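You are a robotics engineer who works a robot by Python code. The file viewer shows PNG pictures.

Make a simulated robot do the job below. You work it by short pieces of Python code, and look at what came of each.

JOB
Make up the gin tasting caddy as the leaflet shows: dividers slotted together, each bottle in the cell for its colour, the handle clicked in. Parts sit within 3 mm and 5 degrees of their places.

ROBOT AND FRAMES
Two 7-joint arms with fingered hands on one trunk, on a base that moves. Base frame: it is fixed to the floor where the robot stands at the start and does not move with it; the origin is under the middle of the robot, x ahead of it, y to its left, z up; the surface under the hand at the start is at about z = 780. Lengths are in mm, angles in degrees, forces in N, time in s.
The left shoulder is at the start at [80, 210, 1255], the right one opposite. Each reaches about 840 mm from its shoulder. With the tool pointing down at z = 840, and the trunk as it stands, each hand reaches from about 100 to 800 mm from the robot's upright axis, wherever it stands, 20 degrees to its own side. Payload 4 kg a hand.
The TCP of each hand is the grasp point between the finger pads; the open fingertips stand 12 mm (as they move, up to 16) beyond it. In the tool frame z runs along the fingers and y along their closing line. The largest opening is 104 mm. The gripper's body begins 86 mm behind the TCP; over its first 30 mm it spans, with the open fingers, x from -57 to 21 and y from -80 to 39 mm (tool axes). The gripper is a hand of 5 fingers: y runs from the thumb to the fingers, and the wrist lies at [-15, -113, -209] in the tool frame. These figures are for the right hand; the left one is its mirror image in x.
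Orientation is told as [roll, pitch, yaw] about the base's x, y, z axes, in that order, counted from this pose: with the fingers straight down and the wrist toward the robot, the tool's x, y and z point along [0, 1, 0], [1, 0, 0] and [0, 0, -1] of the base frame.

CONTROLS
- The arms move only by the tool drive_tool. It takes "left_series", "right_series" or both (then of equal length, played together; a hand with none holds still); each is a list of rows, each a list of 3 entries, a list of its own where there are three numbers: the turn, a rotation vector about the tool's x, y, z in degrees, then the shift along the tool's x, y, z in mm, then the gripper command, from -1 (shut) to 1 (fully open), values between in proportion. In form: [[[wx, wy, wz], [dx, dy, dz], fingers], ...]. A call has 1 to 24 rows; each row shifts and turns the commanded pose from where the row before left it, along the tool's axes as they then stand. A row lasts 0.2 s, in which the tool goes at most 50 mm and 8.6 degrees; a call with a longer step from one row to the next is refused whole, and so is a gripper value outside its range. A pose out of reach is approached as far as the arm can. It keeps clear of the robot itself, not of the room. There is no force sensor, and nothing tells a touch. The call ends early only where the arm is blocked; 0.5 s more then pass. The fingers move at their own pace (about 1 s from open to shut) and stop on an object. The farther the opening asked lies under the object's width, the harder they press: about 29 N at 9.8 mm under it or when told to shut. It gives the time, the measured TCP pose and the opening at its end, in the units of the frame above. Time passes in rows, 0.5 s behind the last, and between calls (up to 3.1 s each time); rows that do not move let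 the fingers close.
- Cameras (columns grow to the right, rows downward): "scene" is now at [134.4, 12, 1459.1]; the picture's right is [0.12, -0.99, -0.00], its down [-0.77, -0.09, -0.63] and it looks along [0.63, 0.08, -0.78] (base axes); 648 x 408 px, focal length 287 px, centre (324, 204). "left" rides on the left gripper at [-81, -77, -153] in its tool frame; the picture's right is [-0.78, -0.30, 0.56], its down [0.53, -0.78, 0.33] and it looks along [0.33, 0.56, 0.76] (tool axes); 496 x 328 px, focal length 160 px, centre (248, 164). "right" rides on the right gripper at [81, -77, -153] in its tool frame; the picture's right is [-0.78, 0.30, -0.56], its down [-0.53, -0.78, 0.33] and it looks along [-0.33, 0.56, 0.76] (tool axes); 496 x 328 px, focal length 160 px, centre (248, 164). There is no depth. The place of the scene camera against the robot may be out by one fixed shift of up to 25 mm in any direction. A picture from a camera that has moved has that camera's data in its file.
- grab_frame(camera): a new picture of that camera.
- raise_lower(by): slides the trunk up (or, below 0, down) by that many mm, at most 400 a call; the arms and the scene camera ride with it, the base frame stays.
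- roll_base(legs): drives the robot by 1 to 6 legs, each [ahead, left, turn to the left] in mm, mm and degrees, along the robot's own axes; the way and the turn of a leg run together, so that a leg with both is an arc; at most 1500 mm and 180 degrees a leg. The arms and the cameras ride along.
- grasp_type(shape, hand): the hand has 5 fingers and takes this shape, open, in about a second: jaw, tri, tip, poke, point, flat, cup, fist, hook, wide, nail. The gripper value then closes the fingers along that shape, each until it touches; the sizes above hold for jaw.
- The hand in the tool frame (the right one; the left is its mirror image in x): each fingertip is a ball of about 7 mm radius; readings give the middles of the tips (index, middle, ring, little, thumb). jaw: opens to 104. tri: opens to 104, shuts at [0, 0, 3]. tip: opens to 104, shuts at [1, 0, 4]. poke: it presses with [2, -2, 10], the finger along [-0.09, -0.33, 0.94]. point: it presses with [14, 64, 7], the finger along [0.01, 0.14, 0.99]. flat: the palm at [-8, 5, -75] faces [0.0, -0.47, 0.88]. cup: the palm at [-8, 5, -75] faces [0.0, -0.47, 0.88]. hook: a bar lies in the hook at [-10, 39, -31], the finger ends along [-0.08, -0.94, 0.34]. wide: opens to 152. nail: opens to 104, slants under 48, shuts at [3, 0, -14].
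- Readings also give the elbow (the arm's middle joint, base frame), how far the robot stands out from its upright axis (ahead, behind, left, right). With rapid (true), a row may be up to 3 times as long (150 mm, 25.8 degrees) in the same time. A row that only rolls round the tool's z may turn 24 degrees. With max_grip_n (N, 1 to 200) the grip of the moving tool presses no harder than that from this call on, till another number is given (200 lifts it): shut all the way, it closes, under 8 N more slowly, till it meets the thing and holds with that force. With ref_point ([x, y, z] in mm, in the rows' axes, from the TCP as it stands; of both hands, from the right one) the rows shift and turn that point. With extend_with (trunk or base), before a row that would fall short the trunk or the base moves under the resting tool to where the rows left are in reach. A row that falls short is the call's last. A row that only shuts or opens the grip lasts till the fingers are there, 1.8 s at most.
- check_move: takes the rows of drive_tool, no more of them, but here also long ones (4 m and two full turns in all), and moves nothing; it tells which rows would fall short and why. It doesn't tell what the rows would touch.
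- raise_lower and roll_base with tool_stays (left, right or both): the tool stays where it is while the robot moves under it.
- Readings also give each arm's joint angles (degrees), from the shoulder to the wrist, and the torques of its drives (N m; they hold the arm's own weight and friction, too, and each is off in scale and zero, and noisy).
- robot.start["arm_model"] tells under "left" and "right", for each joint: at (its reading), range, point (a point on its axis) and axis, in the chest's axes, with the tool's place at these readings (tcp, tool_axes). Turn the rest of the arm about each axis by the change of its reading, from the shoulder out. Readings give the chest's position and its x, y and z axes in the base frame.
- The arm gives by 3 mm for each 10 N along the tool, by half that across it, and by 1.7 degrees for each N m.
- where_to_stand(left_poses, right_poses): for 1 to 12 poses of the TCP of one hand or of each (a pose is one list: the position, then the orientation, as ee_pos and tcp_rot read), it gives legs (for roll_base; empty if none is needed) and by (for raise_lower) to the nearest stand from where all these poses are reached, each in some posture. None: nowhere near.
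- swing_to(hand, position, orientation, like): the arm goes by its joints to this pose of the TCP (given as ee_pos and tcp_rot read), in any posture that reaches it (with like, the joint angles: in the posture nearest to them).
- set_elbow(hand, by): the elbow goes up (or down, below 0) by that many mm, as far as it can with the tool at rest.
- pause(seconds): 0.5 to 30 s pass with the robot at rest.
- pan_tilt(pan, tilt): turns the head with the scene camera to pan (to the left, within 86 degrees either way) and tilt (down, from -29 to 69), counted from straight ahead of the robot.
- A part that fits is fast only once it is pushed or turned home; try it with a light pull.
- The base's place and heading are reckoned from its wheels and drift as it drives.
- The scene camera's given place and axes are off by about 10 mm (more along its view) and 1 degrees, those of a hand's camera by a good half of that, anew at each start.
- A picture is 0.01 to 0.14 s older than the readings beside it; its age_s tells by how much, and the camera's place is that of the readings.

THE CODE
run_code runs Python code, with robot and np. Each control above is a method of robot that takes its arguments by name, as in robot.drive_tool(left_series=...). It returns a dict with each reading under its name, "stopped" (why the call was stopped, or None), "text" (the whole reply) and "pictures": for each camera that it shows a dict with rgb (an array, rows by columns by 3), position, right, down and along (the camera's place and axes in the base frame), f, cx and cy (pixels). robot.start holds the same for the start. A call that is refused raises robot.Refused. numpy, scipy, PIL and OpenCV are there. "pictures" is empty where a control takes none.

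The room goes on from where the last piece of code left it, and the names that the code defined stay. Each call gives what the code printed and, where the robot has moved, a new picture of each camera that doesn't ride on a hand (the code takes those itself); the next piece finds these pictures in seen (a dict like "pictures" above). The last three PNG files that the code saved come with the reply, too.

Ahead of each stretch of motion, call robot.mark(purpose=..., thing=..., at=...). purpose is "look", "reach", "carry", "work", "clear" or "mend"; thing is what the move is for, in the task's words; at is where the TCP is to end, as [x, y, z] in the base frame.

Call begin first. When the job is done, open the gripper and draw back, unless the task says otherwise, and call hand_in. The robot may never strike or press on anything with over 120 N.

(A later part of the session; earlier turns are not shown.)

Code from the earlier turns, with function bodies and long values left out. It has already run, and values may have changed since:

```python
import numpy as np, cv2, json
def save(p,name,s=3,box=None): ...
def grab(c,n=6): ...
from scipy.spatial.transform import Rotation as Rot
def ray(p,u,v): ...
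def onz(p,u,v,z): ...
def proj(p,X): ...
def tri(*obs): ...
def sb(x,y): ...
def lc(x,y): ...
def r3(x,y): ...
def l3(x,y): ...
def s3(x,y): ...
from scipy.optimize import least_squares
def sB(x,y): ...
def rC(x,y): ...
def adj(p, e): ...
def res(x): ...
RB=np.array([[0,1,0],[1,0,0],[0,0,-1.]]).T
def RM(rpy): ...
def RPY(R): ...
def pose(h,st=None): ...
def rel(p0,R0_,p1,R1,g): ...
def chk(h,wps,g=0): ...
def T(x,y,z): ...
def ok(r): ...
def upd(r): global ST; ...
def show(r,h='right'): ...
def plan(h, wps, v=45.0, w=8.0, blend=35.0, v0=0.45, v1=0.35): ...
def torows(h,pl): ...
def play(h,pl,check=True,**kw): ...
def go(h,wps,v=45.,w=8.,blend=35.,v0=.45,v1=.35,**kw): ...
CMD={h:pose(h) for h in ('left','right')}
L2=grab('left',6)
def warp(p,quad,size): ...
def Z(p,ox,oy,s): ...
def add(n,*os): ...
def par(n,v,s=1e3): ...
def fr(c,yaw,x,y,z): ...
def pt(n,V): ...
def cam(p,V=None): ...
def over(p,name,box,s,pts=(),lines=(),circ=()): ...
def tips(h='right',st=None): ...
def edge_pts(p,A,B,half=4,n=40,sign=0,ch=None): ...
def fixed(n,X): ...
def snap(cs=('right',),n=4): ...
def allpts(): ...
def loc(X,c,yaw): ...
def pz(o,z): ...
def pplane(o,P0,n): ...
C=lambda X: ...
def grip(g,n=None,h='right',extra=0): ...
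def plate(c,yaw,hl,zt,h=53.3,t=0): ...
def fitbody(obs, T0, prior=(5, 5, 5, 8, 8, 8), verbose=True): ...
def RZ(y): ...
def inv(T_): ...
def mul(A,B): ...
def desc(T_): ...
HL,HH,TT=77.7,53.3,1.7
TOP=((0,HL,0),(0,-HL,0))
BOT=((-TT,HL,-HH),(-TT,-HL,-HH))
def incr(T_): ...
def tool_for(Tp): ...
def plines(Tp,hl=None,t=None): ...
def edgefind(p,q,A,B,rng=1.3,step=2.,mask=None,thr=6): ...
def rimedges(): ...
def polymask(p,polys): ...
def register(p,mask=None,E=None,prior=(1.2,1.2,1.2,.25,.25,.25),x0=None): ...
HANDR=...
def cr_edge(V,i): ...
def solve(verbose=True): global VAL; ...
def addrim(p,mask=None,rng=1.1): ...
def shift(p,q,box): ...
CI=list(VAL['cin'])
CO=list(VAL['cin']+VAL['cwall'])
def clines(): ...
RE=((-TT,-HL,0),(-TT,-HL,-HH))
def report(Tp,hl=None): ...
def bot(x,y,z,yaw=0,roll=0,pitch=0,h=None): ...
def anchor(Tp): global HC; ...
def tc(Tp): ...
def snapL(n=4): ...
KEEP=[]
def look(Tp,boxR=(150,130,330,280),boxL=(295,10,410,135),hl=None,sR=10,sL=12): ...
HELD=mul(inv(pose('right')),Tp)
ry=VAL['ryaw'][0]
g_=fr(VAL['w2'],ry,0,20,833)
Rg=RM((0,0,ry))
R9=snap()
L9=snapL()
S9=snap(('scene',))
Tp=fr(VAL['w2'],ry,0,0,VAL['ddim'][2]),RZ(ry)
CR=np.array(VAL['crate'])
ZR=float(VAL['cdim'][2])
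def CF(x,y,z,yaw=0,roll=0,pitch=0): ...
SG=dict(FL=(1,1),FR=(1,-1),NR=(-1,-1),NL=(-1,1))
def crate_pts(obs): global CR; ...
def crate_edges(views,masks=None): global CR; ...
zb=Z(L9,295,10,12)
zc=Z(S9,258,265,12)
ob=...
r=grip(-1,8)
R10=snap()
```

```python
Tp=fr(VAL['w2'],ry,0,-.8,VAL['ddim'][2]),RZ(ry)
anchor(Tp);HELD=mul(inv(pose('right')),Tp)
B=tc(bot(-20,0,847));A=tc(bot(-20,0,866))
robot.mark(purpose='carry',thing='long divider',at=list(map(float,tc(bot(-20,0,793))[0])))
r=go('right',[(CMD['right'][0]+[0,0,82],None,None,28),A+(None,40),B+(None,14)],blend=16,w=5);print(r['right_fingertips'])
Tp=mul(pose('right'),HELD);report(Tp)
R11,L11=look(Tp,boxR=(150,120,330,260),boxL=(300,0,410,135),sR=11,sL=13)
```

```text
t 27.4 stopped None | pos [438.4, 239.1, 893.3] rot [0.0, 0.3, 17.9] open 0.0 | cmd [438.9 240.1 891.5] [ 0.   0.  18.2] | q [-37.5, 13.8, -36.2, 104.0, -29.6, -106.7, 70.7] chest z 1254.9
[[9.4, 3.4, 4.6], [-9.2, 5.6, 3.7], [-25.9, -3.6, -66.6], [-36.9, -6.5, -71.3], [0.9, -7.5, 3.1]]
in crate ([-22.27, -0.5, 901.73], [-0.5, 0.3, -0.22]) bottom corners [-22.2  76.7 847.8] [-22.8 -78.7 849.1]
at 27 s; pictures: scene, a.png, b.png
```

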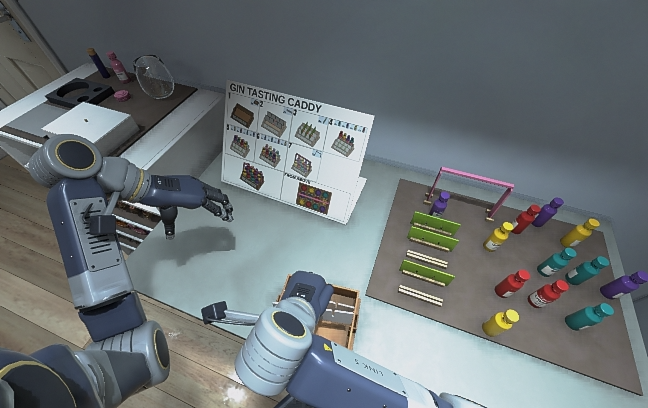

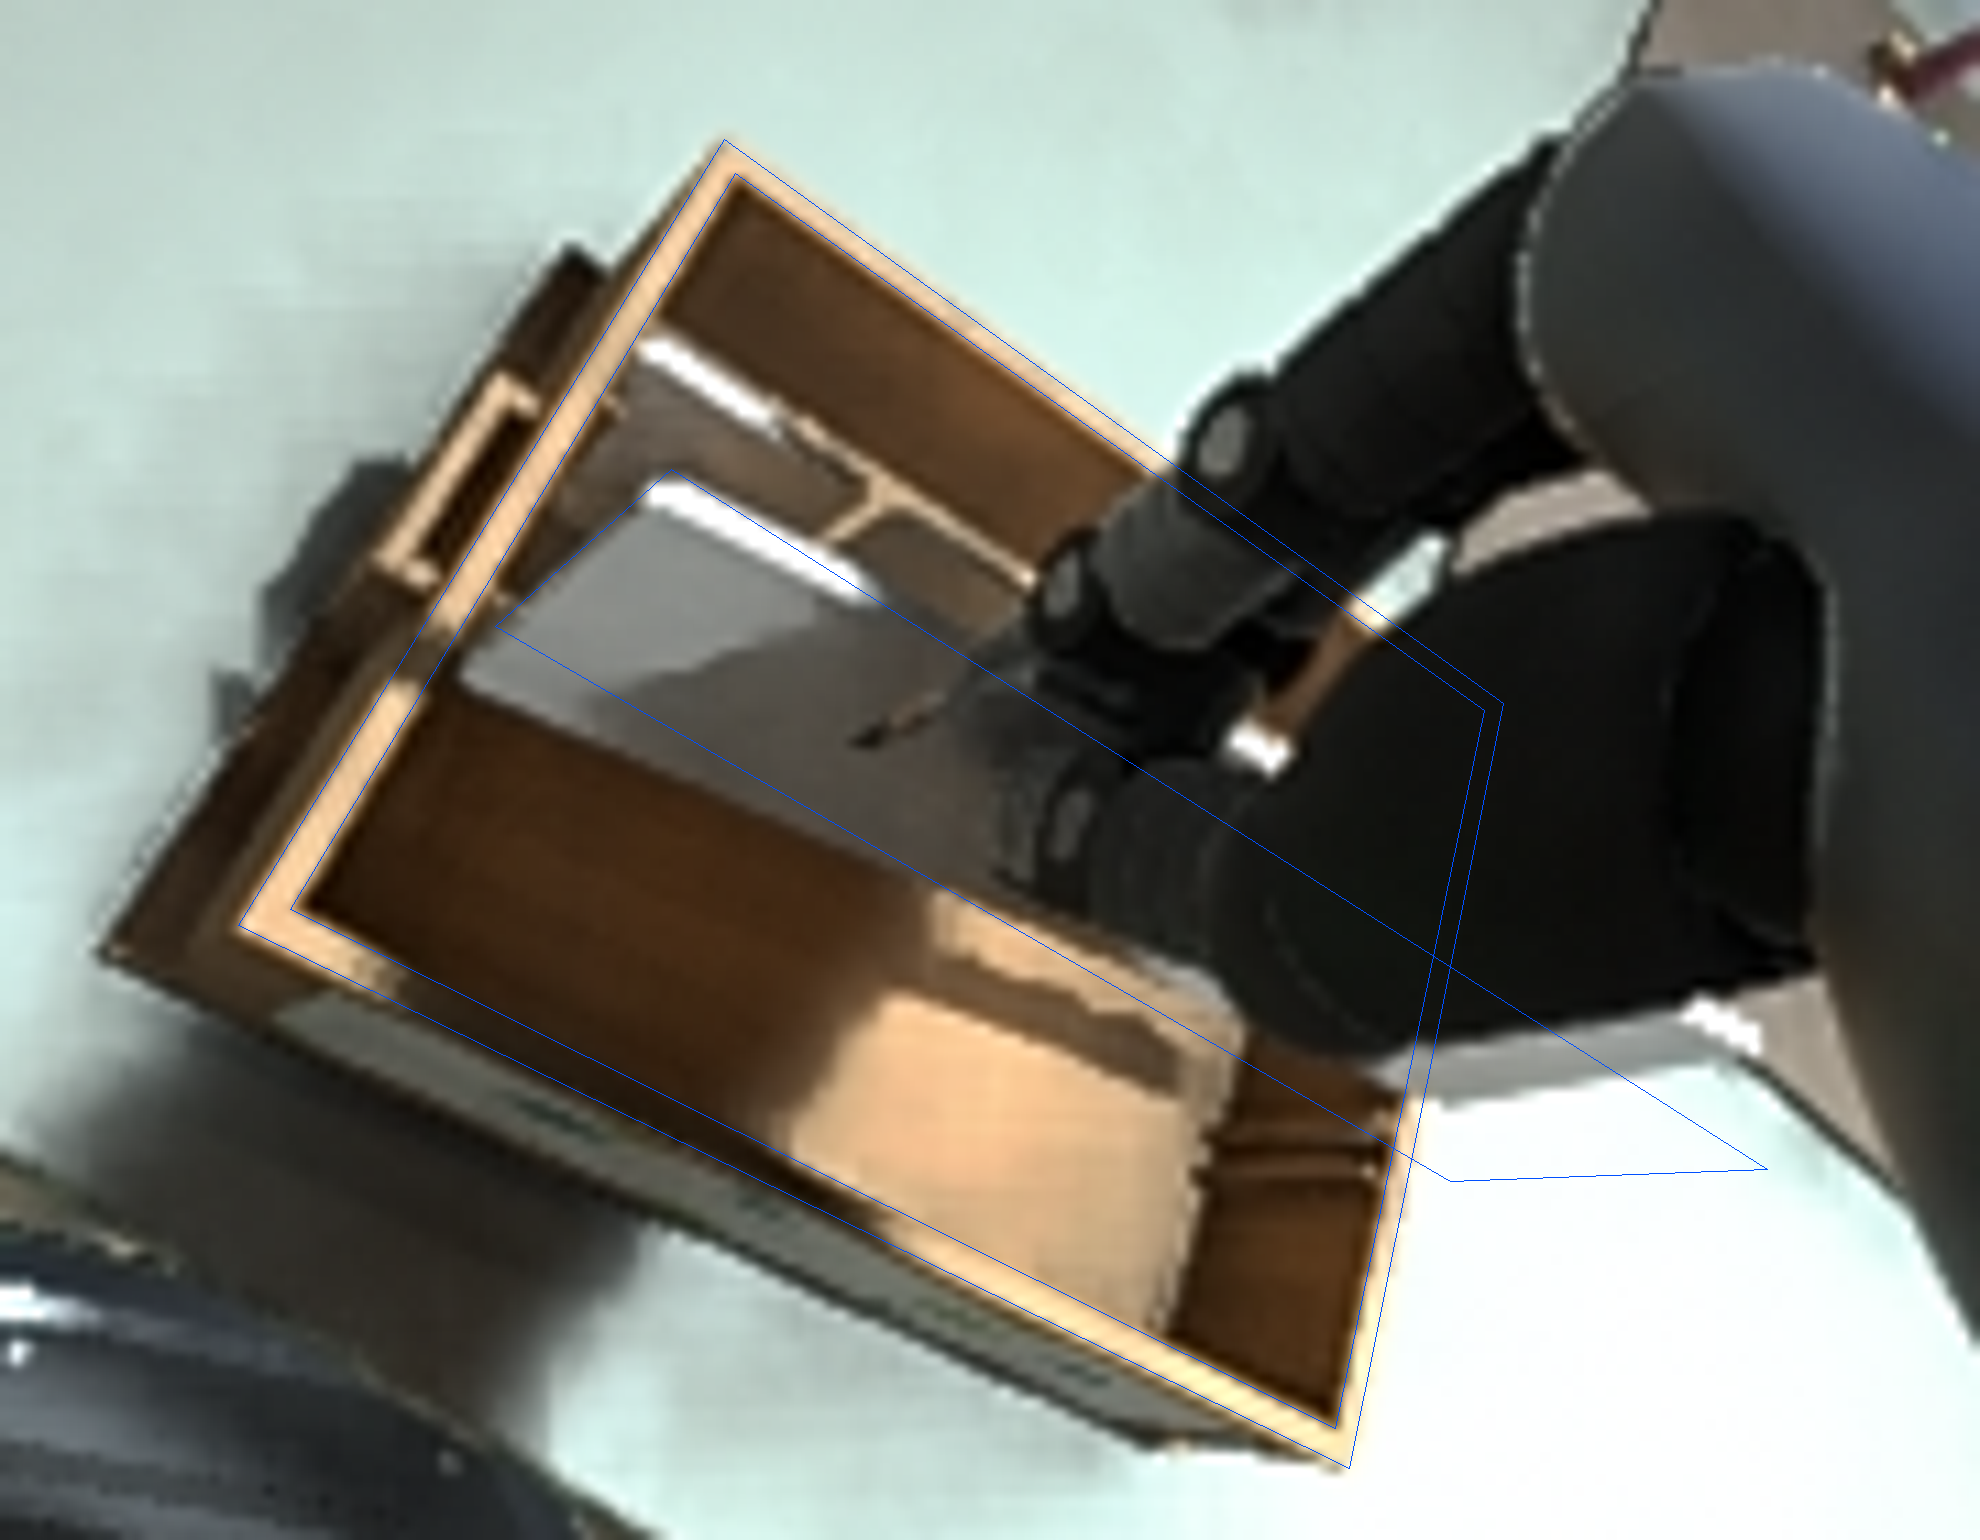

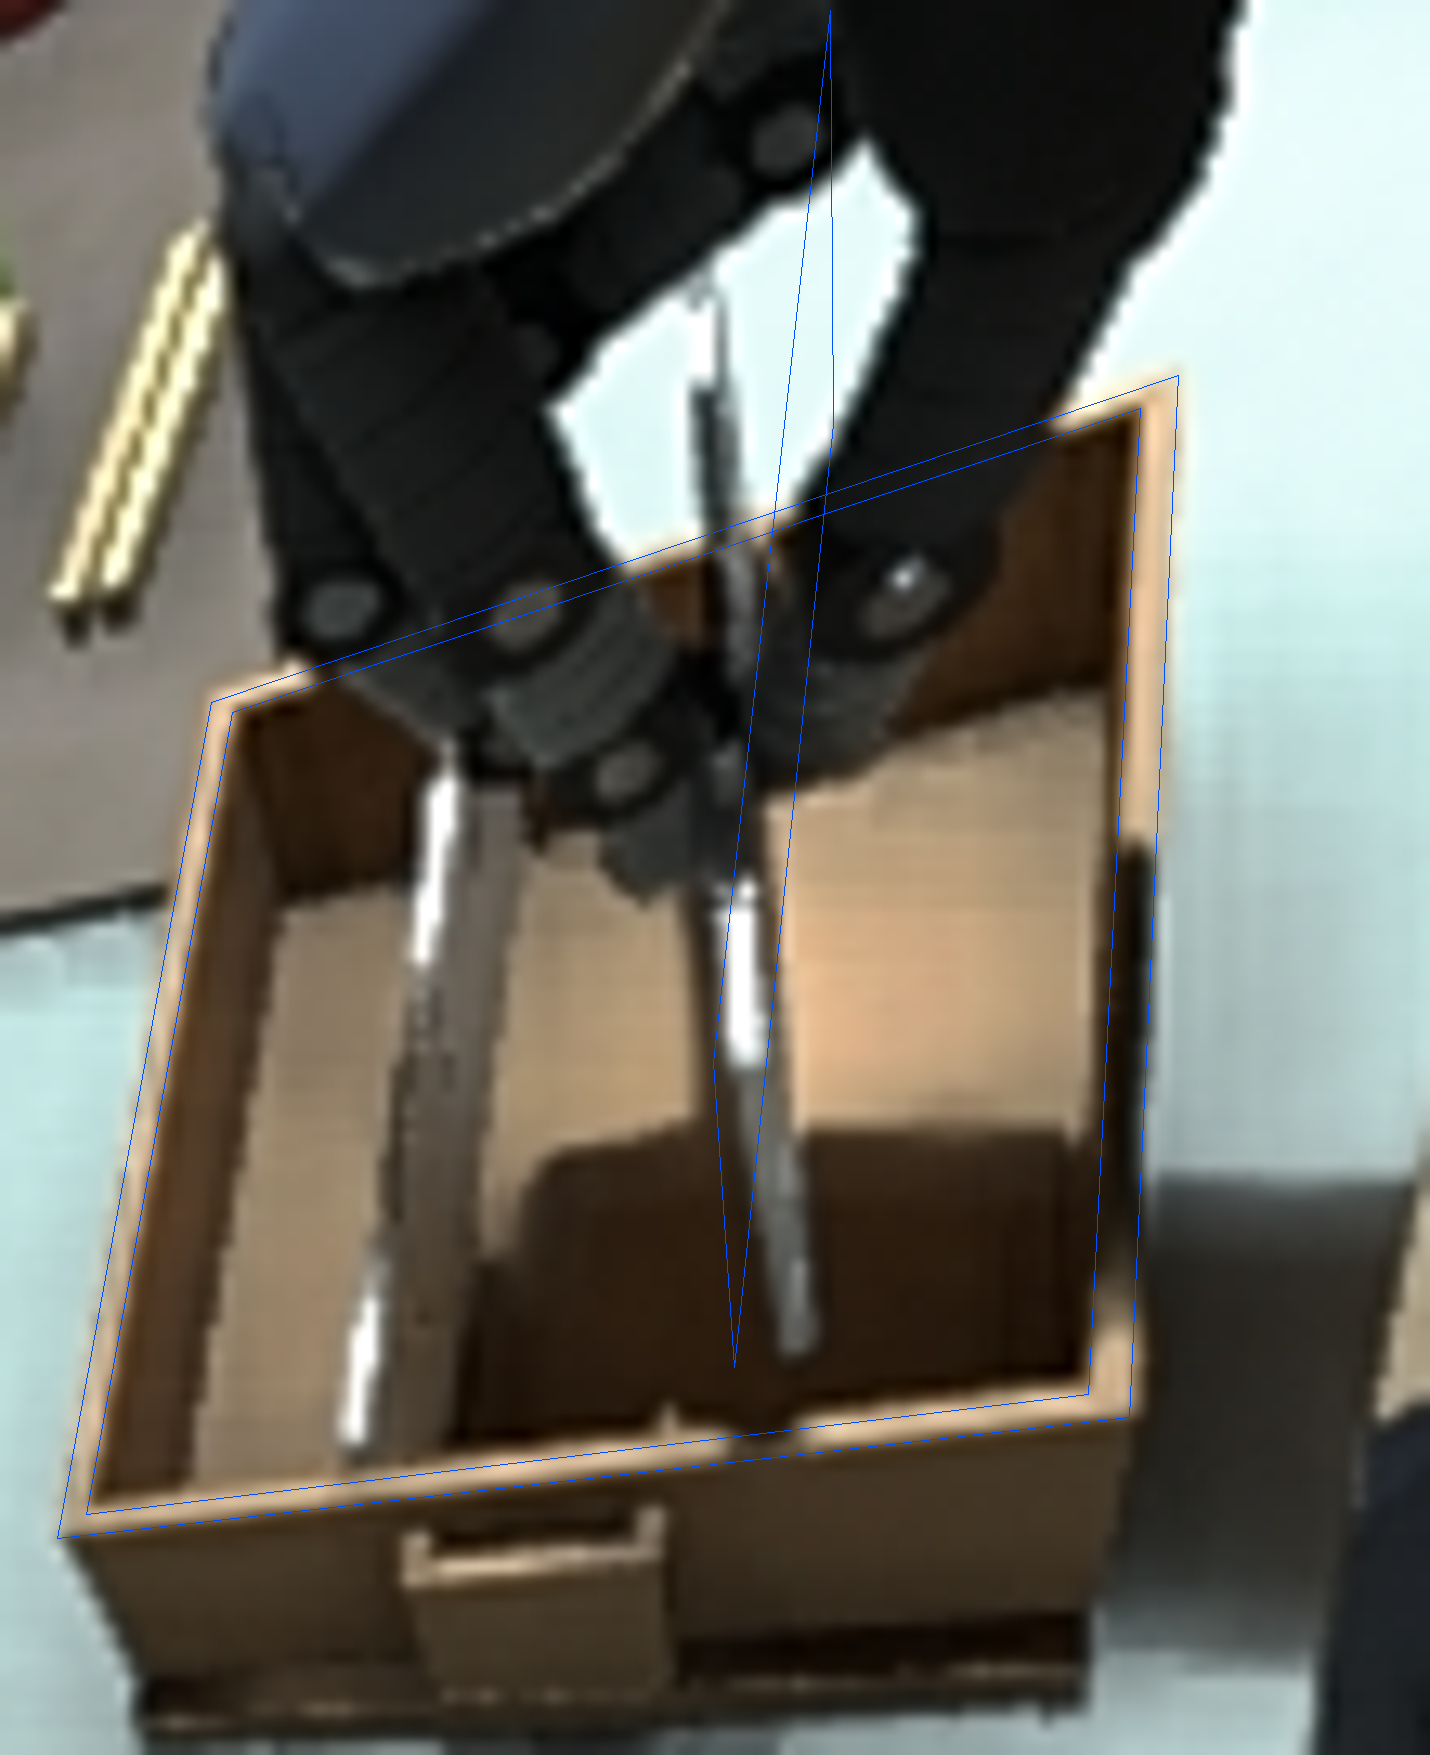

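```python
def rimedges():
    E=[]
    for a,b in(CI,CO):
        c=[CF(a*sx,b*sy,ZR)[0] for sx,sy in[(1,1),(1,-1),(-1,-1),(-1,1)]];E+=[(c[i],c[(i+1)%4]) for i in range(4)]
    return E
def clines(): return [np.array([CF(a*sx,b*sy,ZR)[0] for sx,sy in[(1,1),(1,-1),(-1,-1),(-1,1),(1,1)]]) for a,b in(CI,CO)]
za=Z(R11,150,120,11);zb=Z(L11,300,0,13)
register(R11,polymask(R11,[HANDR,[za(*u)[1:] for u in[(655,480),(458,683),(1430,1112),(1757,1040)]]]))
register(L11,polymask(L11,[[zb(*u)[1:] for u in[(200,0),(1250,0),(1050,450),(900,750),(300,680)]]]),x0=VAL['n%d'%id(L2)])
ob=[(za(655,485),(0,HL,0)),(za(458,683),(-TT,HL,-HH)),(za(862,742),(0,40,-27),.8),(za(850,590),TOP),(za(1757,1040),(0,-HL,0)),(za(1560,1088),RE),(za(1430,1112),(-TT,-HL,-HH),.6),(za(700,790),BOT),(za(940,893),BOT),(za(1180,995),BOT),(za(1380,1085),BOT),
(zb(745,1065),(0,HL,0)),(zb(795,1357),(0,HL,-HH)),(zb(738,890),TOP),(zb(705,380),TOP),(zb(768,820),BOT),(zb(790,1100),BOT)]
Tp=fitbody(ob,mul(pose('right'),HELD));report(Tp)
HELD=mul(inv(pose('right')),Tp);print('in tool',desc(mul((np.zeros(3),RB),HELD)))
over(R11,'a.png',(170,140,330,240),12,lines=plines(Tp)+plines(Tp,t=-TT)+clines());
```

```text
reg [-0.16, -0.36, 0.41, -0.03, 0.04, 0.05] [(19, 0.0), (13, 0.01), (50, 0.18), (38, 0.2), (1, -0.0), (2, 0.16), (52, -0.1), (39, -0.19)]
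reg [-0.07, 0.74, 0.19, -0.02, -0.04, 0.03] [(31, 0.05), (2, 0.27), (25, 0.11), (37, 0.19), (19, -0.16), (3, -0.04), (40, -0.09), (40, -0.13)]
res [-0.8  1.2 -0.7 -0.2 -0.4 -0.7 -0.  -0.9  1.   0.5  2.2 -0.3  0.4  0.3 -0.1  0.6 -0.5 -1.6 -0.1  0.8  1.2  1.1 -0.8 -0.5] 
sd [0.24, 0.31, 0.45, 0.25, 0.3, 0.15]
in crate ([-17.32, 0.67, 900.12], [0.29, 4.16, 6.4]) bottom corners [-29.8  77.7 847.3] [-12.5 -76.7 846.6]
in tool ([3.56, -19.32, 6.84], [0.25, 3.86, 6.7])
at 27 s; pictures: a.png
```

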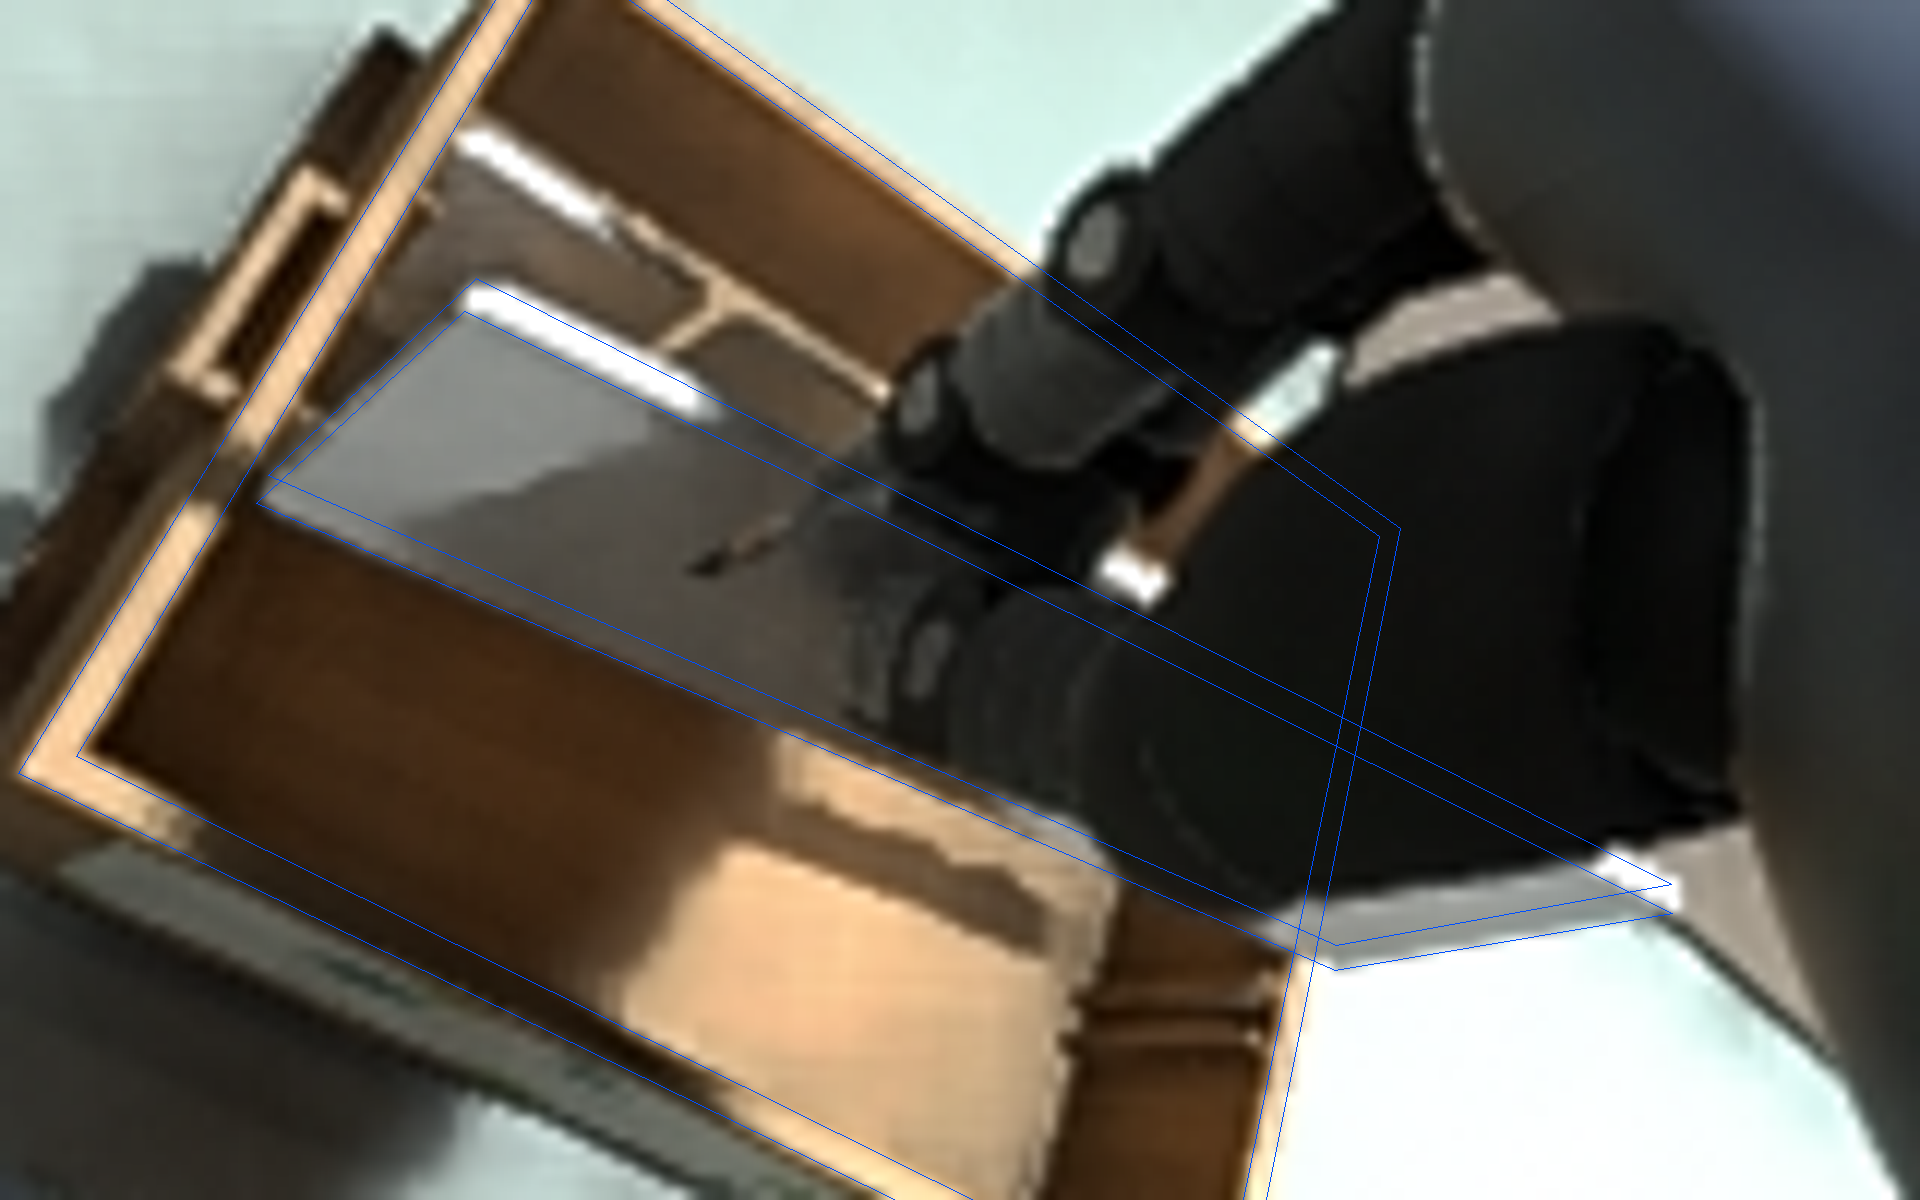

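```python
anchor(Tp)
r=go('right',[tc(bot(-20,0,839))+(None,)],v=6,w=4);print(r['right_fingertips'])
Tp=mul(pose('right'),HELD);report(Tp)
R12,L12=look(Tp,boxR=(170,140,330,260),boxL=(300,0,410,135),sR=12,sL=13)
```

```text
t 28.5 stopped None | pos [438.7, 239.3, 885.9] rot [0.4, -4.3, 11.6] open 0.0 | cmd [439.3 239.7 883.5] [ 0.2 -4.2 11.8] | q [-40.3, 14.0, -37.6, 100.0, -34.9, -108.3, 79.5] chest z 1255.2
[[9.4, 3.4, 4.6], [-9.2, 5.6, 3.7], [-25.9, -3.6, -66.6], [-36.9, -6.5, -71.3], [0.9, -7.5, 3.1]]
in crate ([-19.67, 0.51, 892.85], [0.15, -0.46, 0.11]) bottom corners [-19.4  78.3 839.8] [-19.1 -77.1 839.4]
at 29 s; pictures: scene, a.png, b.png
```

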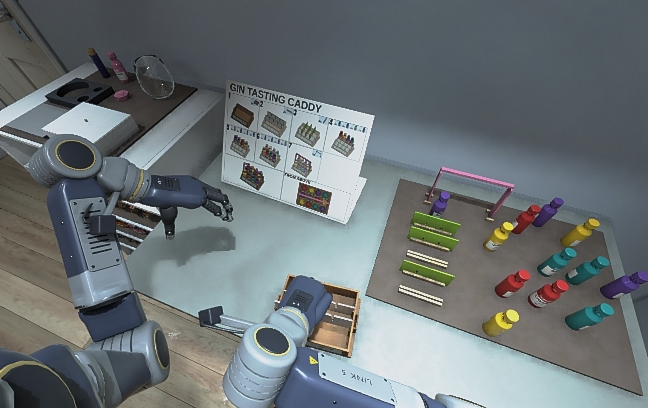

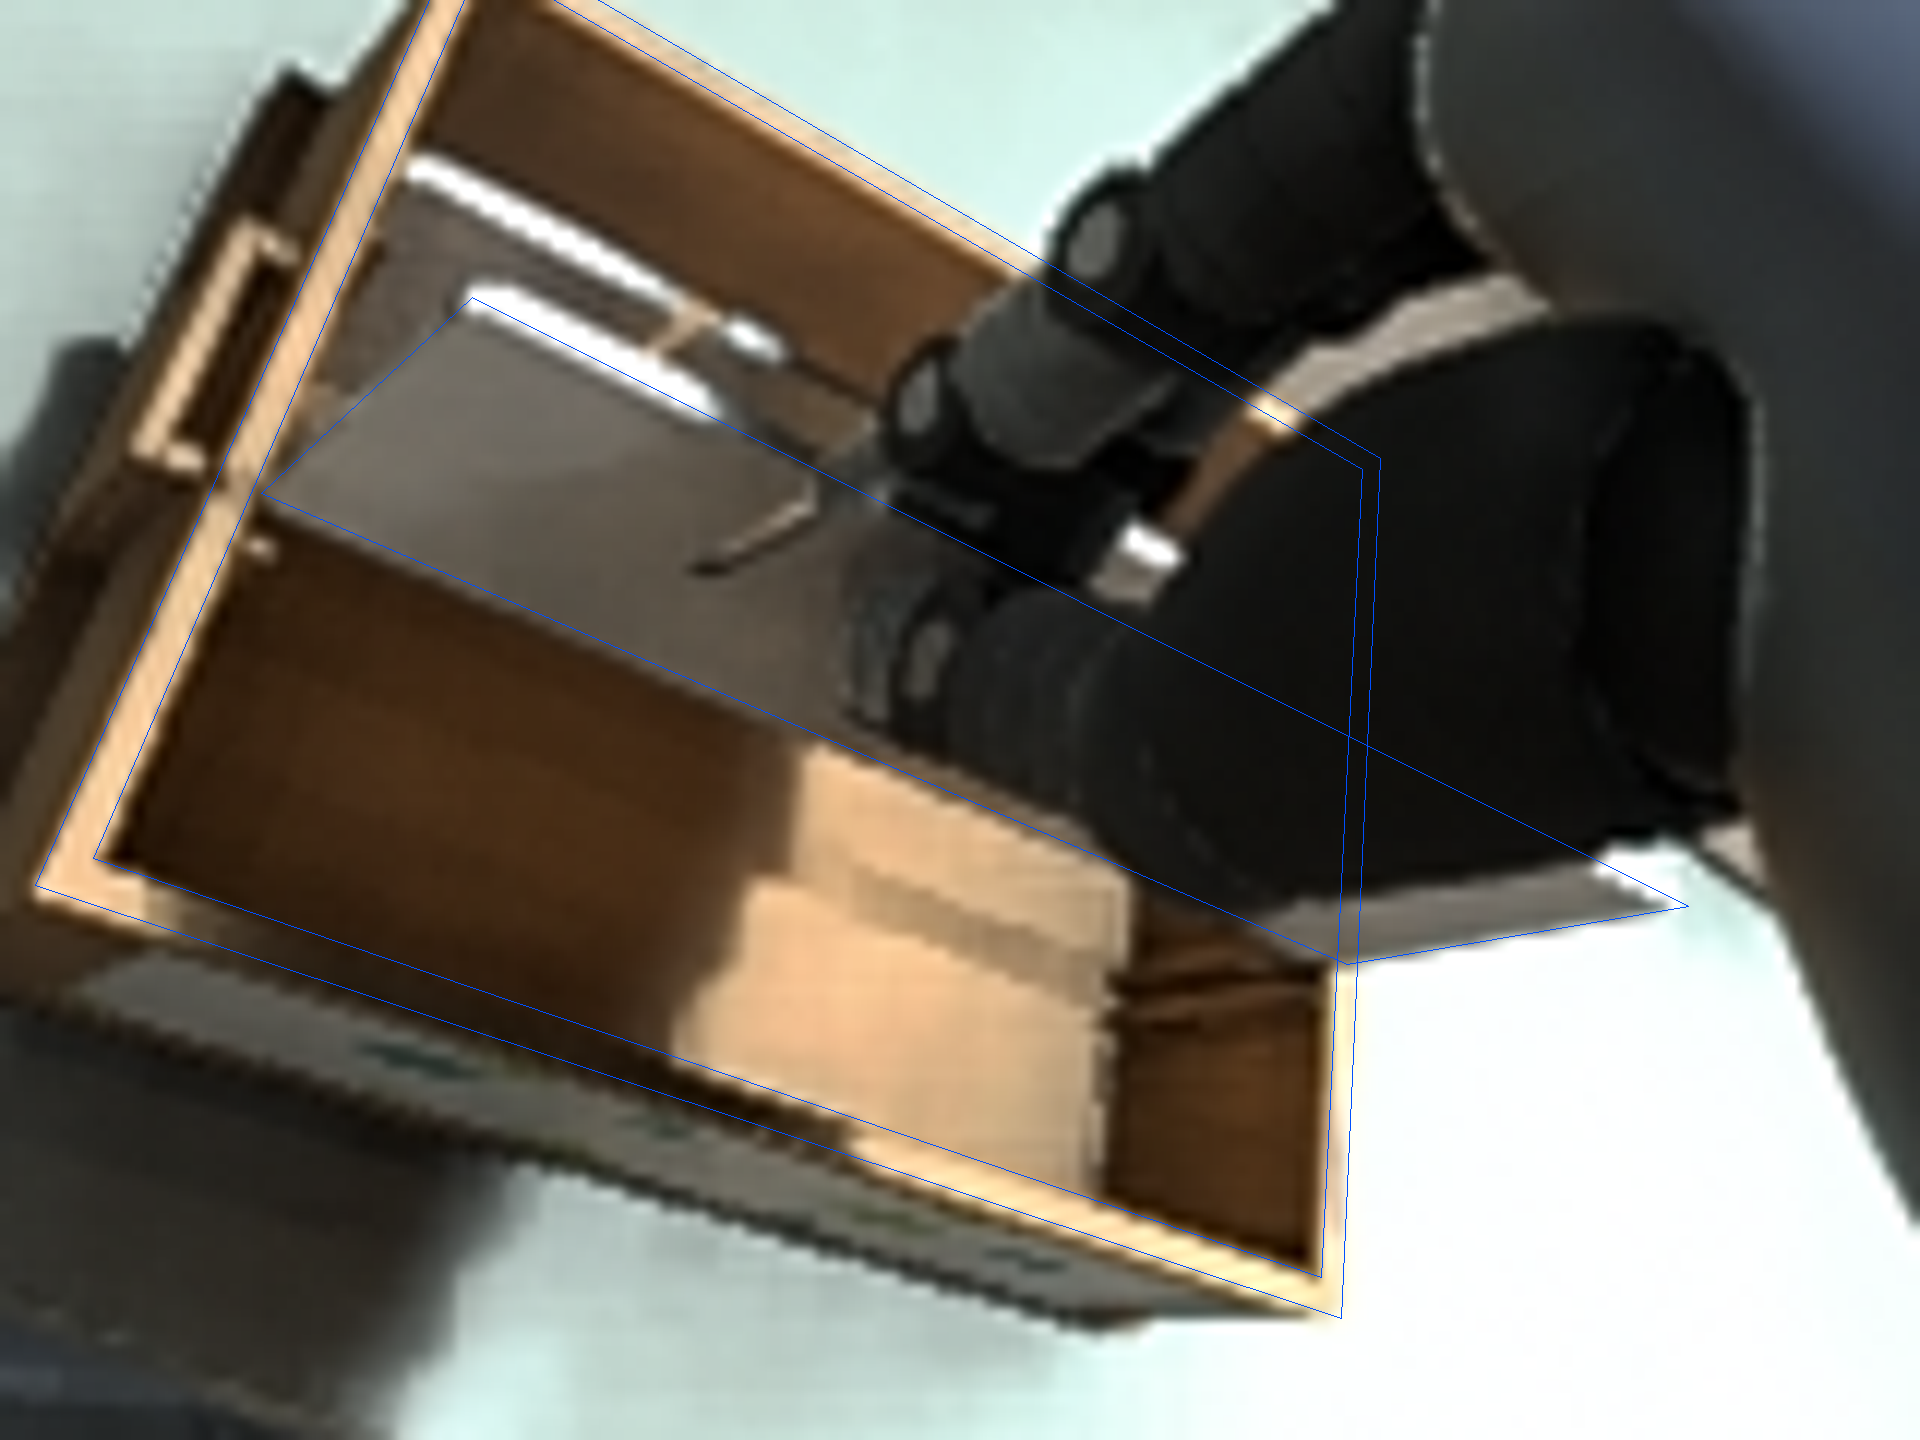

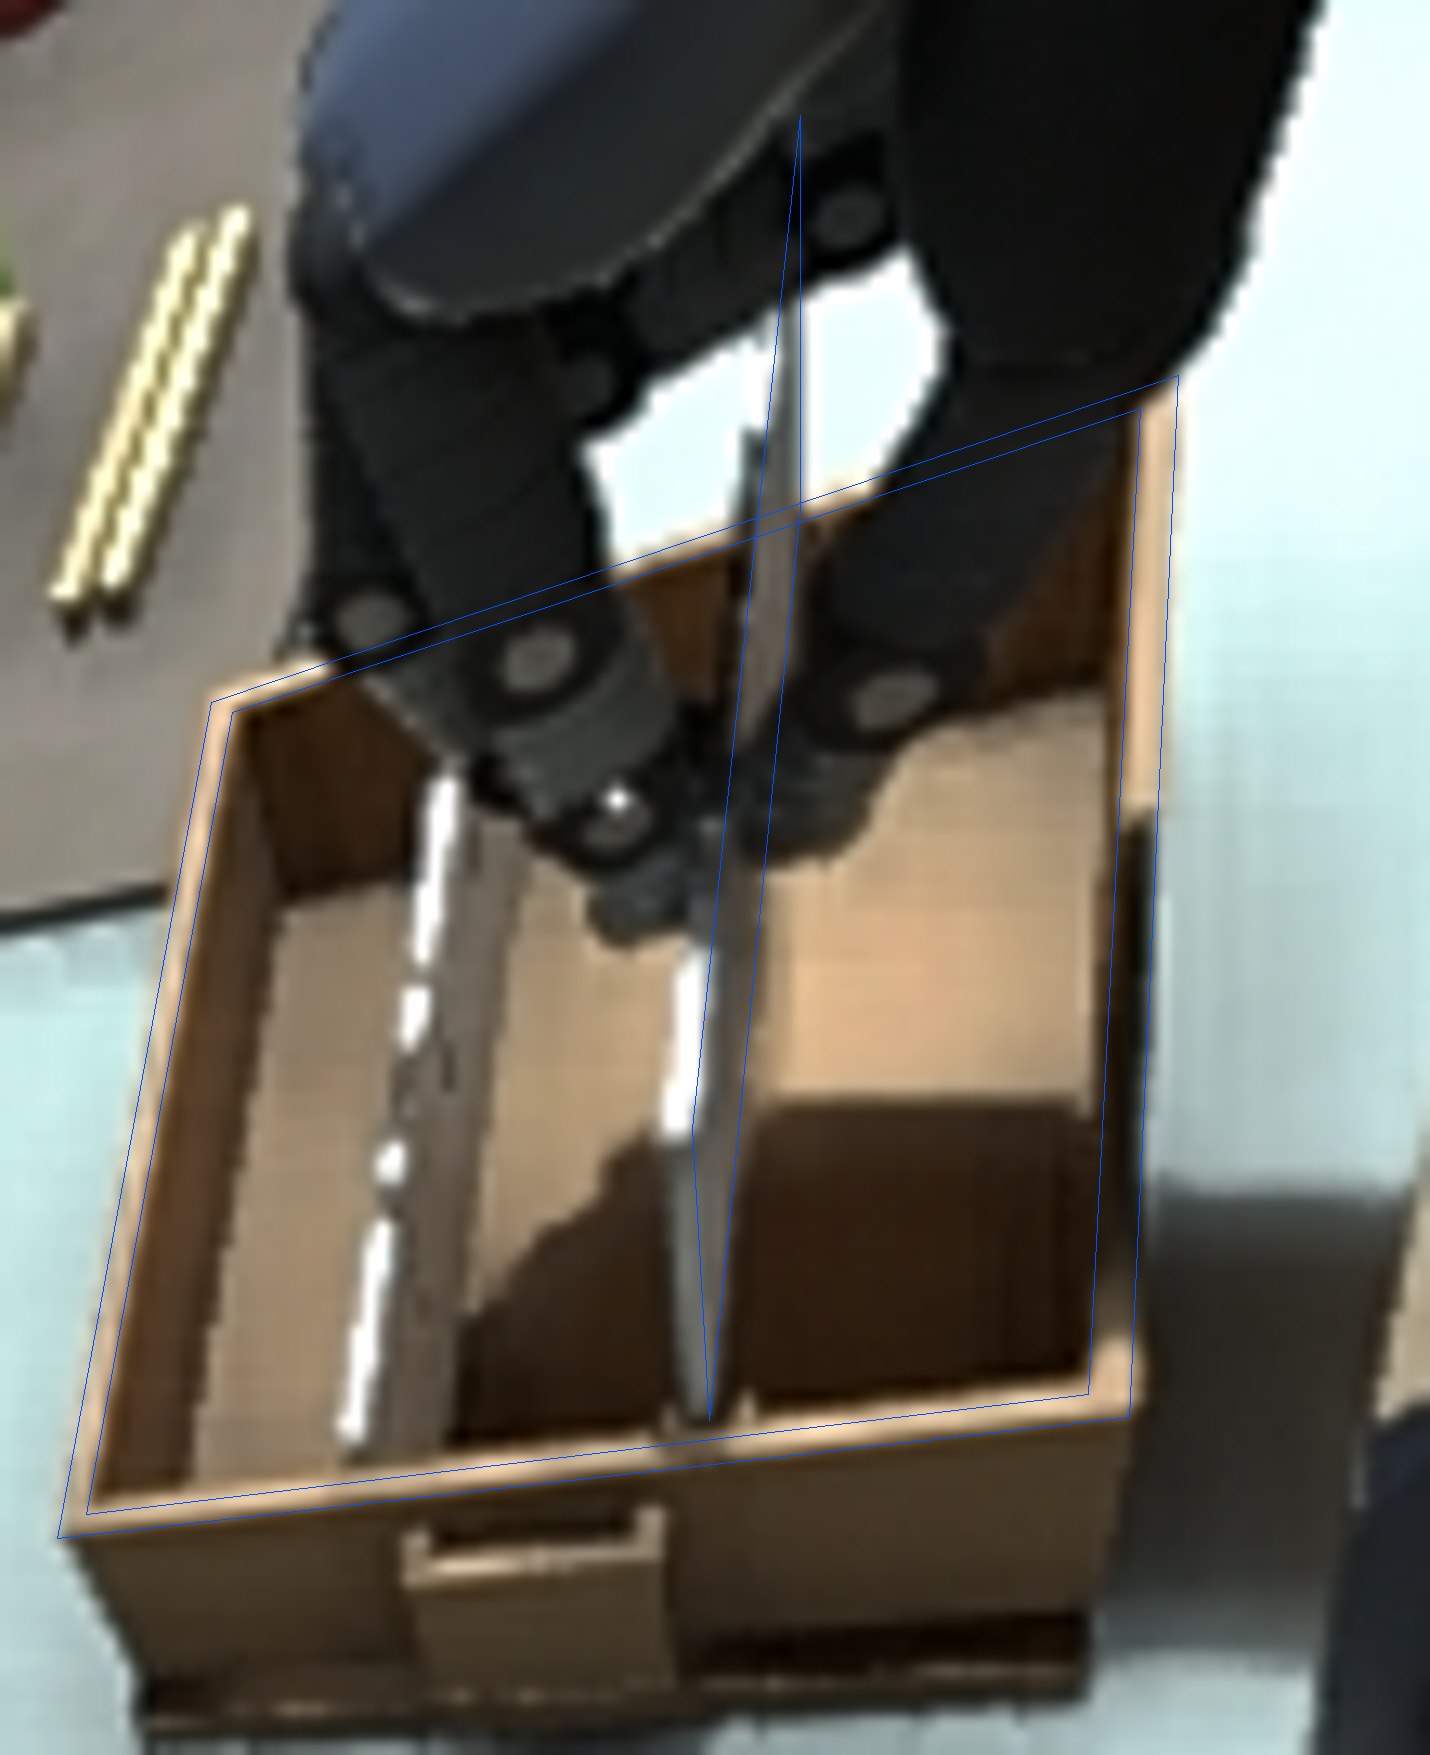

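```python
def camT(p):
    q=cam(p);return np.array(q['position']),np.stack([q['right'],q['down'],q['along']],1)
INCAM=mul(inv(camT(R11)),mul(pose('right',R11['st']),HELD))
def viaR(p,hl=None,extra=()):
    Tp=mul(camT(p),INCAM);register(p,polymask(p,[HANDR,proj(cam(p),plines(Tp,hl)[0])]+list(extra)));Tp=mul(camT(p),INCAM);report(Tp,hl);return Tp
Tp=viaR(R12);anchor(Tp)
robot.mark(purpose='work',thing='long divider',at=list(map(float,tc(bot(-20,0,793))[0])))
r=go('right',[tc(bot(-20,0,837))+(None,),tc(bot(-20,0,825))+(None,)],v=4,blend=1);print(r['right_fingertips'])
R13=snap();L13=snapL();KEEP+=[R13,L13];Tp=viaR(R13)
over(R13,'a.png',(170,140,330,260),12,lines=plines(Tp)+clines());over(L13,'b.png',(300,0,410,135),13,lines=plines(Tp)+clines());
```

```text
reg [-0.19, -1.24, -0.41, -0.07, 0.11, -0.04] [(22, 0.01), (11, 0.01), (44, 0.17), (36, 0.19), (3, -0.38), (4, 0.15), (48, -0.02), (43, -0.12)]
in crate ([-19.4, 0.65, 891.4], [0.09, -0.36, -0.0]) bottom corners [-19.1  78.4 838.2] [-19.1 -77.  838. ]
t 29.8 stopped None | pos [438.2, 238.7, 872.2] rot [0.1, -3.8, 11.7] open 0.0 | cmd [438.9 238.8 870.4] [ 0.  -3.8 11.8] | q [-40.0, 12.9, -37.5, 98.6, -34.7, -106.4, 80.4] chest z 1255.2
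[[9.4, 3.4, 4.6], [-9.2, 5.6, 3.7], [-25.9, -3.6, -66.6], [-36.9, -6.5, -71.3], [0.9, -7.5, 3.1]]
reg [-0.51, -0.86, 1.0, 0.0, 0.04, 0.13] [(23, 0.0), (11, -0.02), (51, 0.14), (37, 0.18), (1, -0.4), (2, 0.33), (41, -0.12), (44, -0.11)]
in crate ([-20.28, 0.12, 879.17], [-0.1, 0.11, 0.08]) bottom corners [-20.5  77.7 825.7] [-20.3 -77.7 826. ]
at 30 s; pictures: scene, a.png, b.png
```

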